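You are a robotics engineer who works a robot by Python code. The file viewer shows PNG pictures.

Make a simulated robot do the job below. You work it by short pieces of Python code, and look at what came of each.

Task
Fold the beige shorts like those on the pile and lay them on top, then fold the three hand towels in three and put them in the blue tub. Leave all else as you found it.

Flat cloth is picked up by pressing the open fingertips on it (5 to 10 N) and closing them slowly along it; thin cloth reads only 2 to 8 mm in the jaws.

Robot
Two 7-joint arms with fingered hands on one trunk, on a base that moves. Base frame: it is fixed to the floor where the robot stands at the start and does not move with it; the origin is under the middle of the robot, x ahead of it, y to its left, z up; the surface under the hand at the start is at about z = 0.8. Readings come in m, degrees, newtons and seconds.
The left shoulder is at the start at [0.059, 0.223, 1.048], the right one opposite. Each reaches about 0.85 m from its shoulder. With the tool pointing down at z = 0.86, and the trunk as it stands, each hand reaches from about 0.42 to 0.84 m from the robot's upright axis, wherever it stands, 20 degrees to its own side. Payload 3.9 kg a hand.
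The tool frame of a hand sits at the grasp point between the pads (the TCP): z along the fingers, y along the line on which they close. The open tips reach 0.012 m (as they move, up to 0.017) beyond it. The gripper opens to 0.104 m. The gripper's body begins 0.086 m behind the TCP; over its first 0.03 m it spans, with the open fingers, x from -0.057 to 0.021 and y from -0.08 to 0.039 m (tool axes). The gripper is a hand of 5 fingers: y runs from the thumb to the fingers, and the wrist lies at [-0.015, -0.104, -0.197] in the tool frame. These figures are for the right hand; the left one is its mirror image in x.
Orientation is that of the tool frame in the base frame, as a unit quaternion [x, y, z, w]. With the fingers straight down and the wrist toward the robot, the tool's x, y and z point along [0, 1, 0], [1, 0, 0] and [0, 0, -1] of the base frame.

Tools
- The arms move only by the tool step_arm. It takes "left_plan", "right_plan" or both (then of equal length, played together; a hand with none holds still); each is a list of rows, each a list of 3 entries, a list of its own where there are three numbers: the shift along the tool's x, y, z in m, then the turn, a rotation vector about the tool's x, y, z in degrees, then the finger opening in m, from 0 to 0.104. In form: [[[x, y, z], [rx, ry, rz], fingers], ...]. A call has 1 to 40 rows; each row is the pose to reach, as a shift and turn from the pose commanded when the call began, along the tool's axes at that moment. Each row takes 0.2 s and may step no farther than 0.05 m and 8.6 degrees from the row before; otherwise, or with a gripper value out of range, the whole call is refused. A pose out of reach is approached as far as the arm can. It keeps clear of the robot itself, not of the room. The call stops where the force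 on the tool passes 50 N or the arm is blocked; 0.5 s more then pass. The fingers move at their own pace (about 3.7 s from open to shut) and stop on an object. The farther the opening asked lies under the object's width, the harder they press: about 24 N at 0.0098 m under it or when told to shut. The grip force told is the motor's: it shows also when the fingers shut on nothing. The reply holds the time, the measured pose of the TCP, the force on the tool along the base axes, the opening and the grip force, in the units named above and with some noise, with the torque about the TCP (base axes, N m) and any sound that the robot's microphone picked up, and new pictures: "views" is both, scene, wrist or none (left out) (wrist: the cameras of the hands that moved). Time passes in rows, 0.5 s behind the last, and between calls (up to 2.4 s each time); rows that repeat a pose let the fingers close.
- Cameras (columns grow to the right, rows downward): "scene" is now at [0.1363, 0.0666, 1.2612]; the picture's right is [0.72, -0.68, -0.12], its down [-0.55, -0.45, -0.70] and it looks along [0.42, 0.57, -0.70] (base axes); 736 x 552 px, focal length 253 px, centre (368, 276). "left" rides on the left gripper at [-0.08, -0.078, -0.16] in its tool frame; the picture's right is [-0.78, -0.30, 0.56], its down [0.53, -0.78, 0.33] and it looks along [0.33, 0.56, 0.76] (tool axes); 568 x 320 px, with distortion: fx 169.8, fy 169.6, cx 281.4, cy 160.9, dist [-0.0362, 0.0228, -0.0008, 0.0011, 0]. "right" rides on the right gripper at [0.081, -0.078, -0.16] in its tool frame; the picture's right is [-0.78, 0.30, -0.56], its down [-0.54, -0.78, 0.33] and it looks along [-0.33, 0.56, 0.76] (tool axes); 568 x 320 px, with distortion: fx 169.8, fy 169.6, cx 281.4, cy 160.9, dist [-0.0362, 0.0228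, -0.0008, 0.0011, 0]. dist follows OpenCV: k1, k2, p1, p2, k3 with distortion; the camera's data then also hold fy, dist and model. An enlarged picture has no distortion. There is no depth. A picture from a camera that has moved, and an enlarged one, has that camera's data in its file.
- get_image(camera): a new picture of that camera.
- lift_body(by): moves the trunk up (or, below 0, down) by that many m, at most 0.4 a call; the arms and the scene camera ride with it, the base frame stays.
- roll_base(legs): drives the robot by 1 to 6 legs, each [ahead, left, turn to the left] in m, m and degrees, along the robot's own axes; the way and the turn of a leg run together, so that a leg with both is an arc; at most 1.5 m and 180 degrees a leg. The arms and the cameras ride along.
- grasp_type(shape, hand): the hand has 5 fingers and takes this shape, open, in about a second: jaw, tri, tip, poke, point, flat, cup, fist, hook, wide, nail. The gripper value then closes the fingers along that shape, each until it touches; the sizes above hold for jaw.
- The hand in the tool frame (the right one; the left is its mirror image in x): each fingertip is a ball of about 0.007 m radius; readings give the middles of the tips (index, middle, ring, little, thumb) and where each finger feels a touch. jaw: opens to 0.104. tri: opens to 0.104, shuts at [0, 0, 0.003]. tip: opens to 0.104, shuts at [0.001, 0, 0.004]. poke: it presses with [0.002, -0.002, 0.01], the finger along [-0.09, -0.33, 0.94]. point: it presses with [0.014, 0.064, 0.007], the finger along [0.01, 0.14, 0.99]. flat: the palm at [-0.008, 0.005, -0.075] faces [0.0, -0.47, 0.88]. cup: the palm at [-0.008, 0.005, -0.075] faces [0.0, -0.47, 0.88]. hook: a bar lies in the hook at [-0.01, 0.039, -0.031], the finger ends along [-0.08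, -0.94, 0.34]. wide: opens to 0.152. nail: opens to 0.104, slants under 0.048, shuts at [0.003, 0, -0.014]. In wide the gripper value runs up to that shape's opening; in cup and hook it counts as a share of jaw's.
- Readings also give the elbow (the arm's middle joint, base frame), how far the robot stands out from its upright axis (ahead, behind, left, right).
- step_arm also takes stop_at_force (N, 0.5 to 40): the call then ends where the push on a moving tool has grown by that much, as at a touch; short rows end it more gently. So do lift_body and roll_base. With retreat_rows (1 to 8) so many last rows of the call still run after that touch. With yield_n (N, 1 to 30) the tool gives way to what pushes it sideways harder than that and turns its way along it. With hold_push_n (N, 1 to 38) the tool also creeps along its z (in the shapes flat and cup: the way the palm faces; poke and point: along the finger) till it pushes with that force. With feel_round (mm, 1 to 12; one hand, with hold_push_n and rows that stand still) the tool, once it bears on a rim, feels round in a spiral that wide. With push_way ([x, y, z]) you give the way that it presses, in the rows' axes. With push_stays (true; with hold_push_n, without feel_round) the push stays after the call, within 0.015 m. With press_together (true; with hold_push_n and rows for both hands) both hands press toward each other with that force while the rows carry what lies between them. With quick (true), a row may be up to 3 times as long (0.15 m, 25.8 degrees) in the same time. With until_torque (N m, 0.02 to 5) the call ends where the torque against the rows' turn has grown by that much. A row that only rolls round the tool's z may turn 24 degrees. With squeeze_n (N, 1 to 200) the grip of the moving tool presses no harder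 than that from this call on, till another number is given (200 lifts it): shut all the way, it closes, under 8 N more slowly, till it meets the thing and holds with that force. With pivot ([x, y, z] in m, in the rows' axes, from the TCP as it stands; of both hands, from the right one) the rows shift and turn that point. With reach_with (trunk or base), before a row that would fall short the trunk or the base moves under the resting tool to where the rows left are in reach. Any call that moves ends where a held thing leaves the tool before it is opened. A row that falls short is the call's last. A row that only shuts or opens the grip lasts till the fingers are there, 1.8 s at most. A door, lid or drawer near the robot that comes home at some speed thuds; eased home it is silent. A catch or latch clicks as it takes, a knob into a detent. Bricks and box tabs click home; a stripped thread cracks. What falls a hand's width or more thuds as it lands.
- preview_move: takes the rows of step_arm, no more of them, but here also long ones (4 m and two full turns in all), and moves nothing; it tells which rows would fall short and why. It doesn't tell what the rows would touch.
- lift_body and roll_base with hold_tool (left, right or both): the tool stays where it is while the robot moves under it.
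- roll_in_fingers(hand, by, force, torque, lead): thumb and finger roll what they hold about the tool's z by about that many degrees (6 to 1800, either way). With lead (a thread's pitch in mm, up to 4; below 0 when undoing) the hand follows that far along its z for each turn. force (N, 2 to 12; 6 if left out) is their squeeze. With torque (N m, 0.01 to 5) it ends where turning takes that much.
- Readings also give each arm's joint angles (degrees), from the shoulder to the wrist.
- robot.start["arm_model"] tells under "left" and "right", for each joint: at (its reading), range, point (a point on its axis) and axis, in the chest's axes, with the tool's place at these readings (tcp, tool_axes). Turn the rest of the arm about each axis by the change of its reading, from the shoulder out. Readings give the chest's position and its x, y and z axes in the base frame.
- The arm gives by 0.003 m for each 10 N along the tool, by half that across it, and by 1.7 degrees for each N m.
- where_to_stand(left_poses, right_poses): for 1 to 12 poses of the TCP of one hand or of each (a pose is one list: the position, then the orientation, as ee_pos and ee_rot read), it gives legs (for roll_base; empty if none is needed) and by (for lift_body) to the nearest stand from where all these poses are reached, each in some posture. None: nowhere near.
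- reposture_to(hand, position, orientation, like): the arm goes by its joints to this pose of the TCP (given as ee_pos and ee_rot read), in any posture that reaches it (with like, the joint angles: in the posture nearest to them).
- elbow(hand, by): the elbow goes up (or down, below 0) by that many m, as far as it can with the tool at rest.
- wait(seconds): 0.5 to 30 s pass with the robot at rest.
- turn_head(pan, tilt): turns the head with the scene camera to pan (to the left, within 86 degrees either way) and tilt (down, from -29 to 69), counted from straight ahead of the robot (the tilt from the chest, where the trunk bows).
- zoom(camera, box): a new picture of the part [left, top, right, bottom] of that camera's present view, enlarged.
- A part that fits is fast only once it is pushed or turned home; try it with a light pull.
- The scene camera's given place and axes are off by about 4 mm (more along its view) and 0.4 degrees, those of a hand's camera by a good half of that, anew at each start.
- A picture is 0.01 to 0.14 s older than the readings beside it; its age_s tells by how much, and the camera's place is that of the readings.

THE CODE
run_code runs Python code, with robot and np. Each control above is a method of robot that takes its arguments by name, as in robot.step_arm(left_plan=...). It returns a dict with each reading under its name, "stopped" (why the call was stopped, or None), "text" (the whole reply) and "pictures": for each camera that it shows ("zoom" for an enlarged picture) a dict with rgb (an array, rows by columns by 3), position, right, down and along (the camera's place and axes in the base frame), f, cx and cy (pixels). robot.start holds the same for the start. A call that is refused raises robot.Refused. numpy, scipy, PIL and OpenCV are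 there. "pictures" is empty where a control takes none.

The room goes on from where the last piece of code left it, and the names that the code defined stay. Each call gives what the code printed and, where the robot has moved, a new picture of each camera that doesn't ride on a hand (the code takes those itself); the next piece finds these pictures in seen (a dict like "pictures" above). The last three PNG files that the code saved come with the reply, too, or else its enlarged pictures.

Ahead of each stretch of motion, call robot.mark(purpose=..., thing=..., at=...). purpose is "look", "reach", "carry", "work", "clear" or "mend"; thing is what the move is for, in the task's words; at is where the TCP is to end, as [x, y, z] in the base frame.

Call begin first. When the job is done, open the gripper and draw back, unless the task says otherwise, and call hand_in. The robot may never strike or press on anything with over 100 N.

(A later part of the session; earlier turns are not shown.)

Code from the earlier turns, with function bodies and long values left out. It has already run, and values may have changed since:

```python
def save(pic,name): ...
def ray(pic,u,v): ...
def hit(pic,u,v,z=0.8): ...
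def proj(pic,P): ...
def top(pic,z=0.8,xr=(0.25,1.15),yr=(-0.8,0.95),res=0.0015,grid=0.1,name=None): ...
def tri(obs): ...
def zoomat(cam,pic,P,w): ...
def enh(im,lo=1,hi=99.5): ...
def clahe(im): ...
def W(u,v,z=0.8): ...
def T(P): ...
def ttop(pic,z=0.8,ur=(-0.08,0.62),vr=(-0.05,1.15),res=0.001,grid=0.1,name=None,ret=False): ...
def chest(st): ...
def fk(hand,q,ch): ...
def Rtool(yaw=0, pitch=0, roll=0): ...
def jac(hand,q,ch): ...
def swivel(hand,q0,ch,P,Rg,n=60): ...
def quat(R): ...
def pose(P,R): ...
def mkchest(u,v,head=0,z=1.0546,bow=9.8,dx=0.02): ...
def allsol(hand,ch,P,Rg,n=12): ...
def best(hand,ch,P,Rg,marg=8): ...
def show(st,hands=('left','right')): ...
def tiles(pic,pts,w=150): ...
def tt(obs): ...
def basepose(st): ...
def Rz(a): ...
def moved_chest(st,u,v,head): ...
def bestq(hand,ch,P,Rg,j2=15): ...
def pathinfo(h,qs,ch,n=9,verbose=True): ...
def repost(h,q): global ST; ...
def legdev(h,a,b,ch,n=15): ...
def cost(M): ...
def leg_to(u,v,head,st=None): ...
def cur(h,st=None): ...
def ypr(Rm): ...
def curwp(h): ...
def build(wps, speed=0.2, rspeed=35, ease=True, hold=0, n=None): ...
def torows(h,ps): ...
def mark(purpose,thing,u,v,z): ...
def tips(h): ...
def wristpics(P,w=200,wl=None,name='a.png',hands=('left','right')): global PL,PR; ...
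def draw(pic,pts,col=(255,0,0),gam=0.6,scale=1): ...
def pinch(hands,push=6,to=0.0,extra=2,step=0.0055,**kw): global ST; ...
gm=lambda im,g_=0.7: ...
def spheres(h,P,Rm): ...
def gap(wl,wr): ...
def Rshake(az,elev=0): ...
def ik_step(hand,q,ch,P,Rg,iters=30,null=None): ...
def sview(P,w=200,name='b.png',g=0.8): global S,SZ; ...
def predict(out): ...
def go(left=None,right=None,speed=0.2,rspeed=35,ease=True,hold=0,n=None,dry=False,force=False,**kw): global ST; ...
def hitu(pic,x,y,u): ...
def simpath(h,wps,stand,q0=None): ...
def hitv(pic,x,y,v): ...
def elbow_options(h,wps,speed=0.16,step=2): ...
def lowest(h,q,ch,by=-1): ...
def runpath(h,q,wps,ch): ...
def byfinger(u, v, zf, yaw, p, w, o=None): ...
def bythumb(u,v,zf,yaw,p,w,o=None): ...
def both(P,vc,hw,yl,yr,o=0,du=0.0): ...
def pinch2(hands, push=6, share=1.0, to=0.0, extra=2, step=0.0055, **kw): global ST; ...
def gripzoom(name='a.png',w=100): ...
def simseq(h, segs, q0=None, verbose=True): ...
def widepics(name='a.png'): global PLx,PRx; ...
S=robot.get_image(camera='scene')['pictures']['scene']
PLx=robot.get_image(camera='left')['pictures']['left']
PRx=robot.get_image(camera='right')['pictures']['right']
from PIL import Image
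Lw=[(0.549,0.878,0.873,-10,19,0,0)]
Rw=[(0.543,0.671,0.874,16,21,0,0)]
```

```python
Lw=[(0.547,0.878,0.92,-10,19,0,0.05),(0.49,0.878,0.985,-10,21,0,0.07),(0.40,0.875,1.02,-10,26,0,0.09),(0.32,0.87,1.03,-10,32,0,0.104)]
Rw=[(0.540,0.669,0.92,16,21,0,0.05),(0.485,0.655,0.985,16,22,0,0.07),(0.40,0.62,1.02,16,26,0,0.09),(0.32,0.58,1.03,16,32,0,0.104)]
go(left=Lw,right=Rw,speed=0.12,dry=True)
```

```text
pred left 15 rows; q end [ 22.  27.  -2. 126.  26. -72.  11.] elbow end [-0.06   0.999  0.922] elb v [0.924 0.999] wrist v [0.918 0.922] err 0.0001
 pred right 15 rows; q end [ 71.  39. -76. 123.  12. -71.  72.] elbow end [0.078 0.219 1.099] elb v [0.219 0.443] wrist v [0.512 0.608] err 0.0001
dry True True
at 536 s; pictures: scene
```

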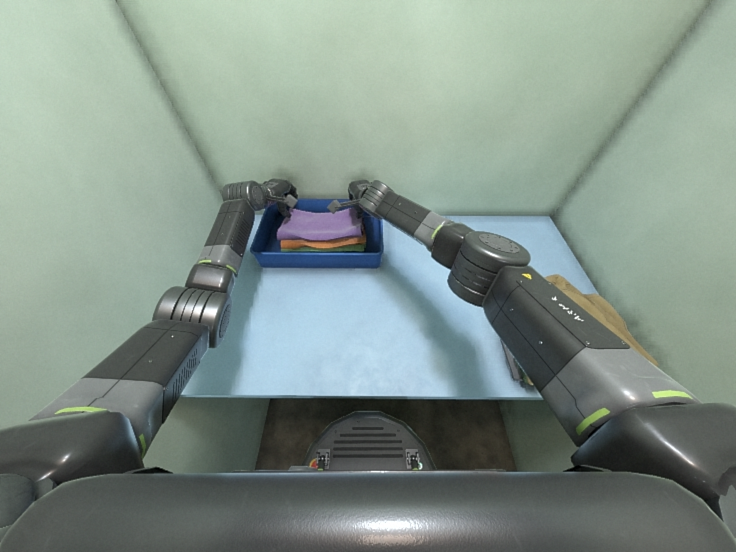

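```python
mark('clear','purple hand towel',0.40,0.74,1.07)
Lw=[(0.547,0.878,0.92,-10,19,0,0.05),(0.49,0.874,1.0,-10,22,0,0.075),(0.40,0.868,1.07,-10,30,0,0.104)]
Rw=[(0.540,0.669,0.92,16,21,0,0.05),(0.485,0.65,1.0,16,23,0,0.075),(0.40,0.61,1.07,16,30,0,0.104)]
go(left=Lw,right=Rw,speed=0.12)
sview((0.48,0.78,0.85),120,'b.png')
widepics()
```

```text
pred left 13 rows; q end [ 40.  24.  -8. 109.  27. -74.   8.] elbow end [0.023 0.983 0.966] elb v [0.924 0.983] wrist v [0.916 0.922] err 0.0001
 pred right 13 rows; q end [ 79.  29. -74. 104.  23. -65.  64.] elbow end [0.115 0.266 1.131] elb v [0.266 0.443] wrist v [0.543 0.608] err 0.0001
left tcp [0.399 0.866 1.07 ] F [-0.2, 1.1, 0.8] open 0.0981 grip 0.0 q [39.8, 22.4, -7.5, 109.4, 25.0, -75.4, 7.9] elb [0.024 0.977 0.964]
right tcp [0.401 0.61  1.071] F [-0.1, -0.3, -0.2] open 0.102 grip 0.1 q [80.6, 29.4, -76.1, 103.6, 24.4, -64.5, 65.3] elb [0.112 0.265 1.139]
t 539.6 stopped None base [-0.198  0.633] 0.3 chest [-0.217  0.631  1.191] bow 1.7 travel [-0.306, 0.086] out [0.66, 0.36, 0.41, 0.43]
  > left joints allow a turn about the tool's z of: [200.0, -130.0]
  > right joints allow a turn about the tool's z of: [130.0, -50.0]
at 540 s; pictures: scene, b.png, a.png
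```

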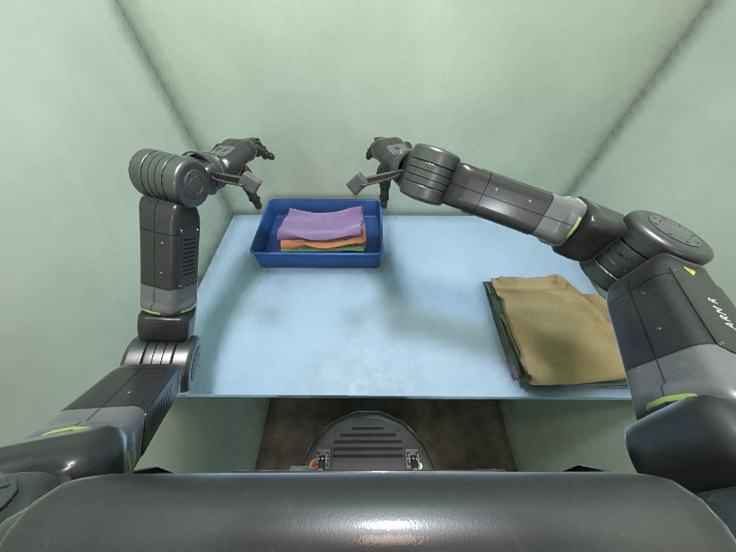

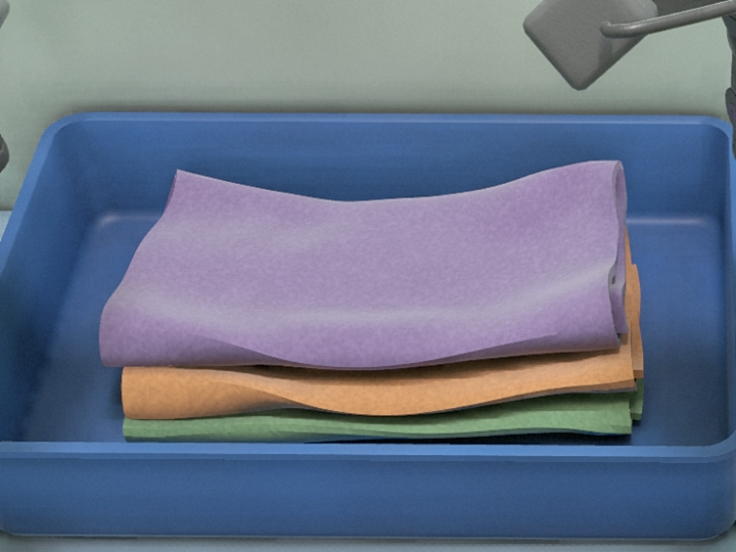

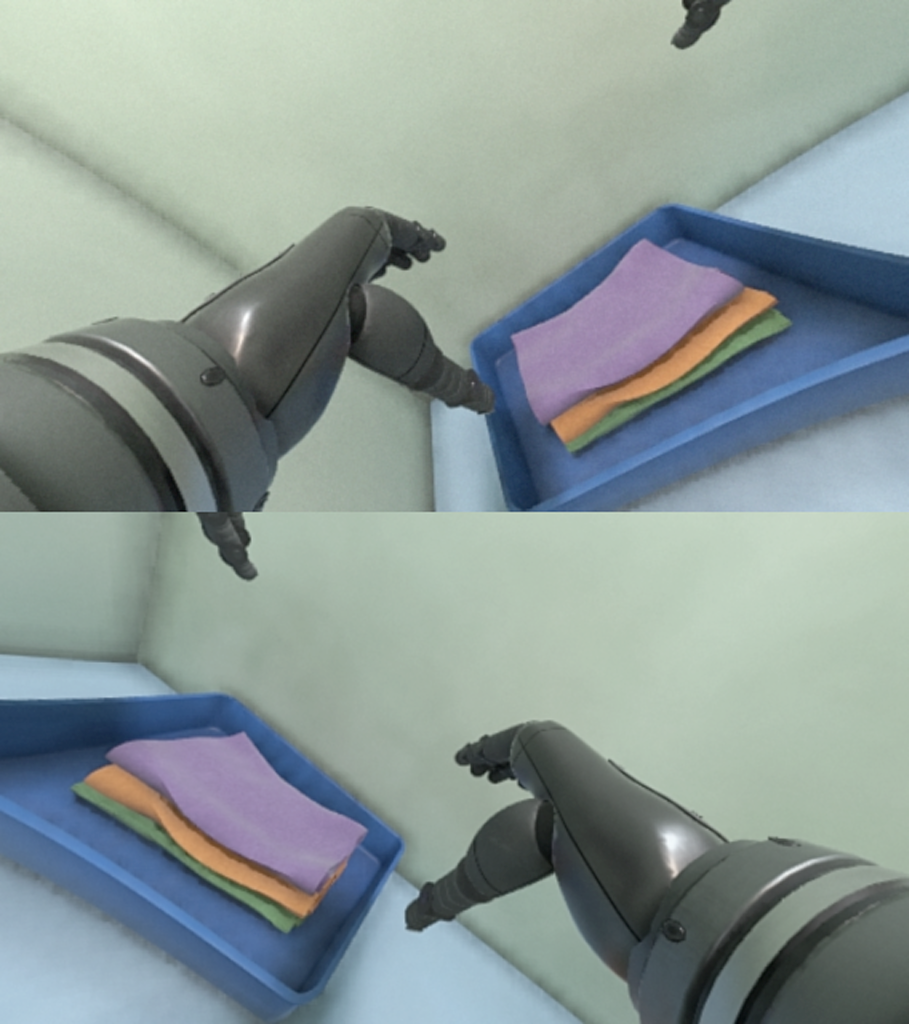

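```python
print('far L',tt([(PLx,512/1.6,336/1.6),(PRx,243/1.6,(732-512)/1.6),(SZ,178,170)]))
print('far R',tt([(PLx,644/1.6,239/1.6),(PRx,366/1.6,(829-512)/1.6),(SZ,620,161)]))
print('near L',tt([(PLx,545/1.6,425/1.6),(PRx,106/1.6,(755-512)/1.6),(SZ,102,362)]))
print('near R',tt([(PLx,744/1.6,287/1.6),(PRx,313/1.6,(893-512)/1.6),(SZ,618,345)]))
Z=zoomat('right',PRx,W(0.49,0.66,0.85),90); Image.fromarray(Z['rgb']).save('c.png')
Z1=zoomat('scene',S,W(0.16,0.17,0.83),190); Image.fromarray(Z1['rgb']).save('d.png')
Z2=zoomat('scene',S,W(0.48,0.655,0.85),55); Image.fromarray(Z2['rgb']).save('e.png')
```

```text
far L (array([0.588, 0.901, 0.835]), [1.2, 0.7, 7.9])
far R (array([0.577, 0.652, 0.851]), [1.6, 0.7, 10.0])
near L (array([0.439, 0.913, 0.833]), [0.8, 1.3, 5.3])
near R (array([0.45 , 0.649, 0.838]), [2.3, 1.5, 12.4])
at 540 s; pictures: c.png, d.png, e.png
```

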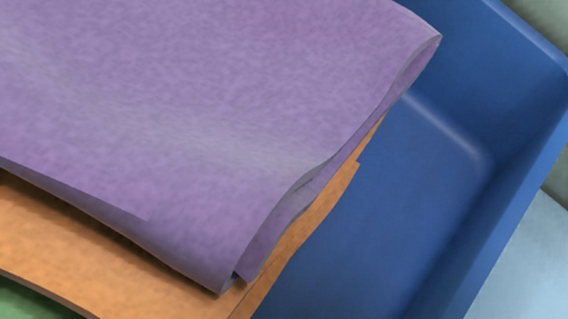

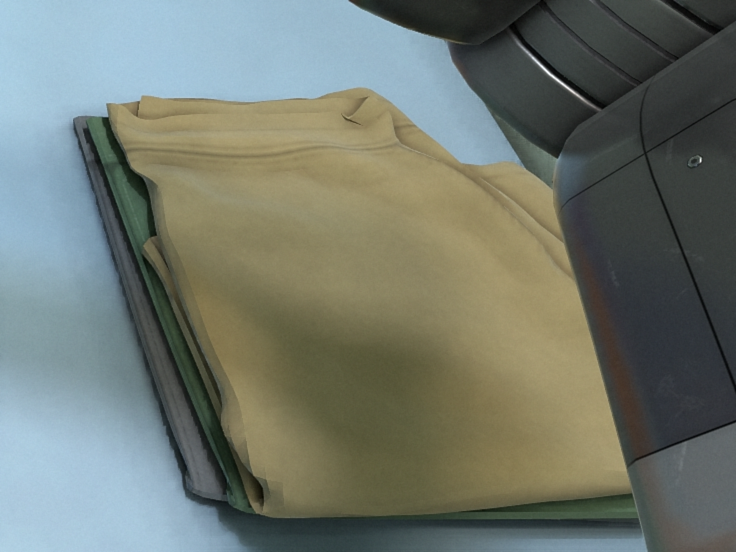

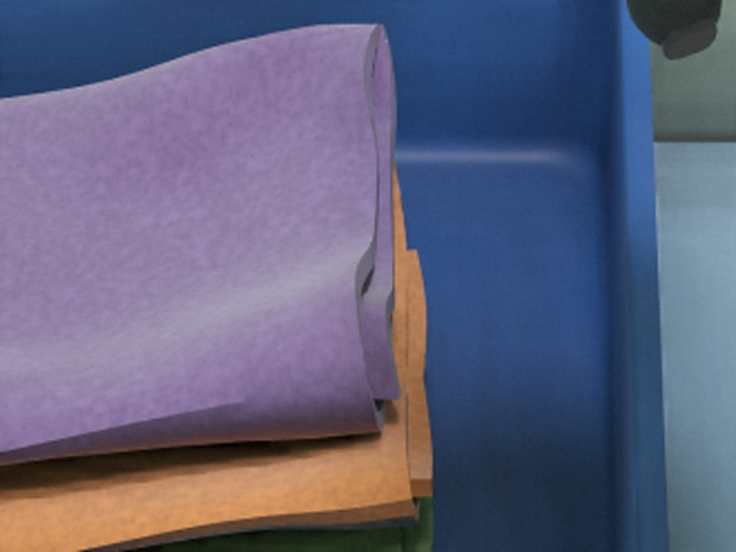

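```python
Z=zoomat('right',PRx,W(0.50,0.652,0.845),56); 
im=Image.fromarray(Z['rgb']).resize((1136,640),Image.LANCZOS); im.save('c.png')
Z=zoomat('left',PLx,W(0.50,0.90,0.84),70)
im=Image.fromarray(Z['rgb']).resize((1136,640),Image.LANCZOS); im.save('d.png')
ttop([PLx,PRx],0.84,(0.33,0.62),(0.56,1.0),0.0006,0.05,'e.png')
```

```text
at 540 s; pictures: c.png, d.png, e.png
```

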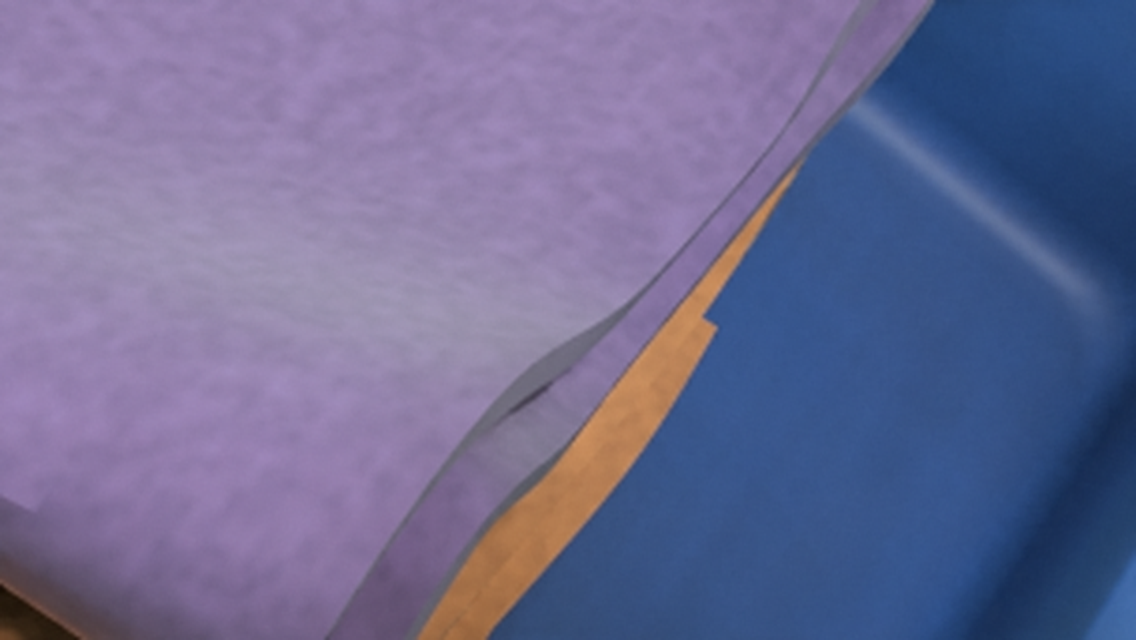

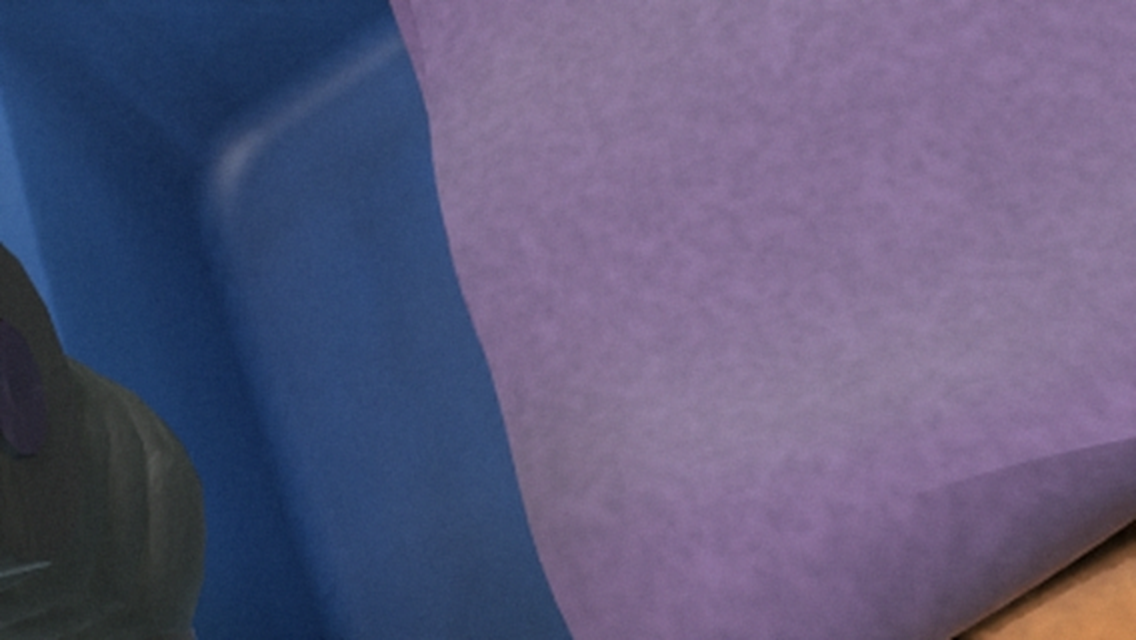

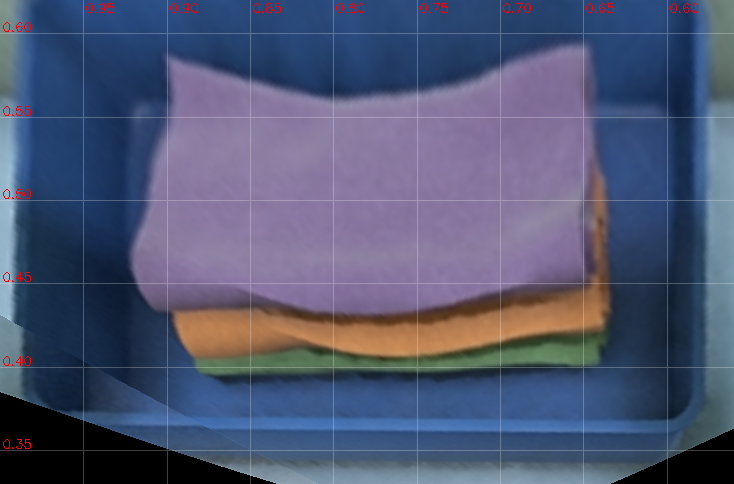

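Request:
hand_in()

```text
Handed in.
```

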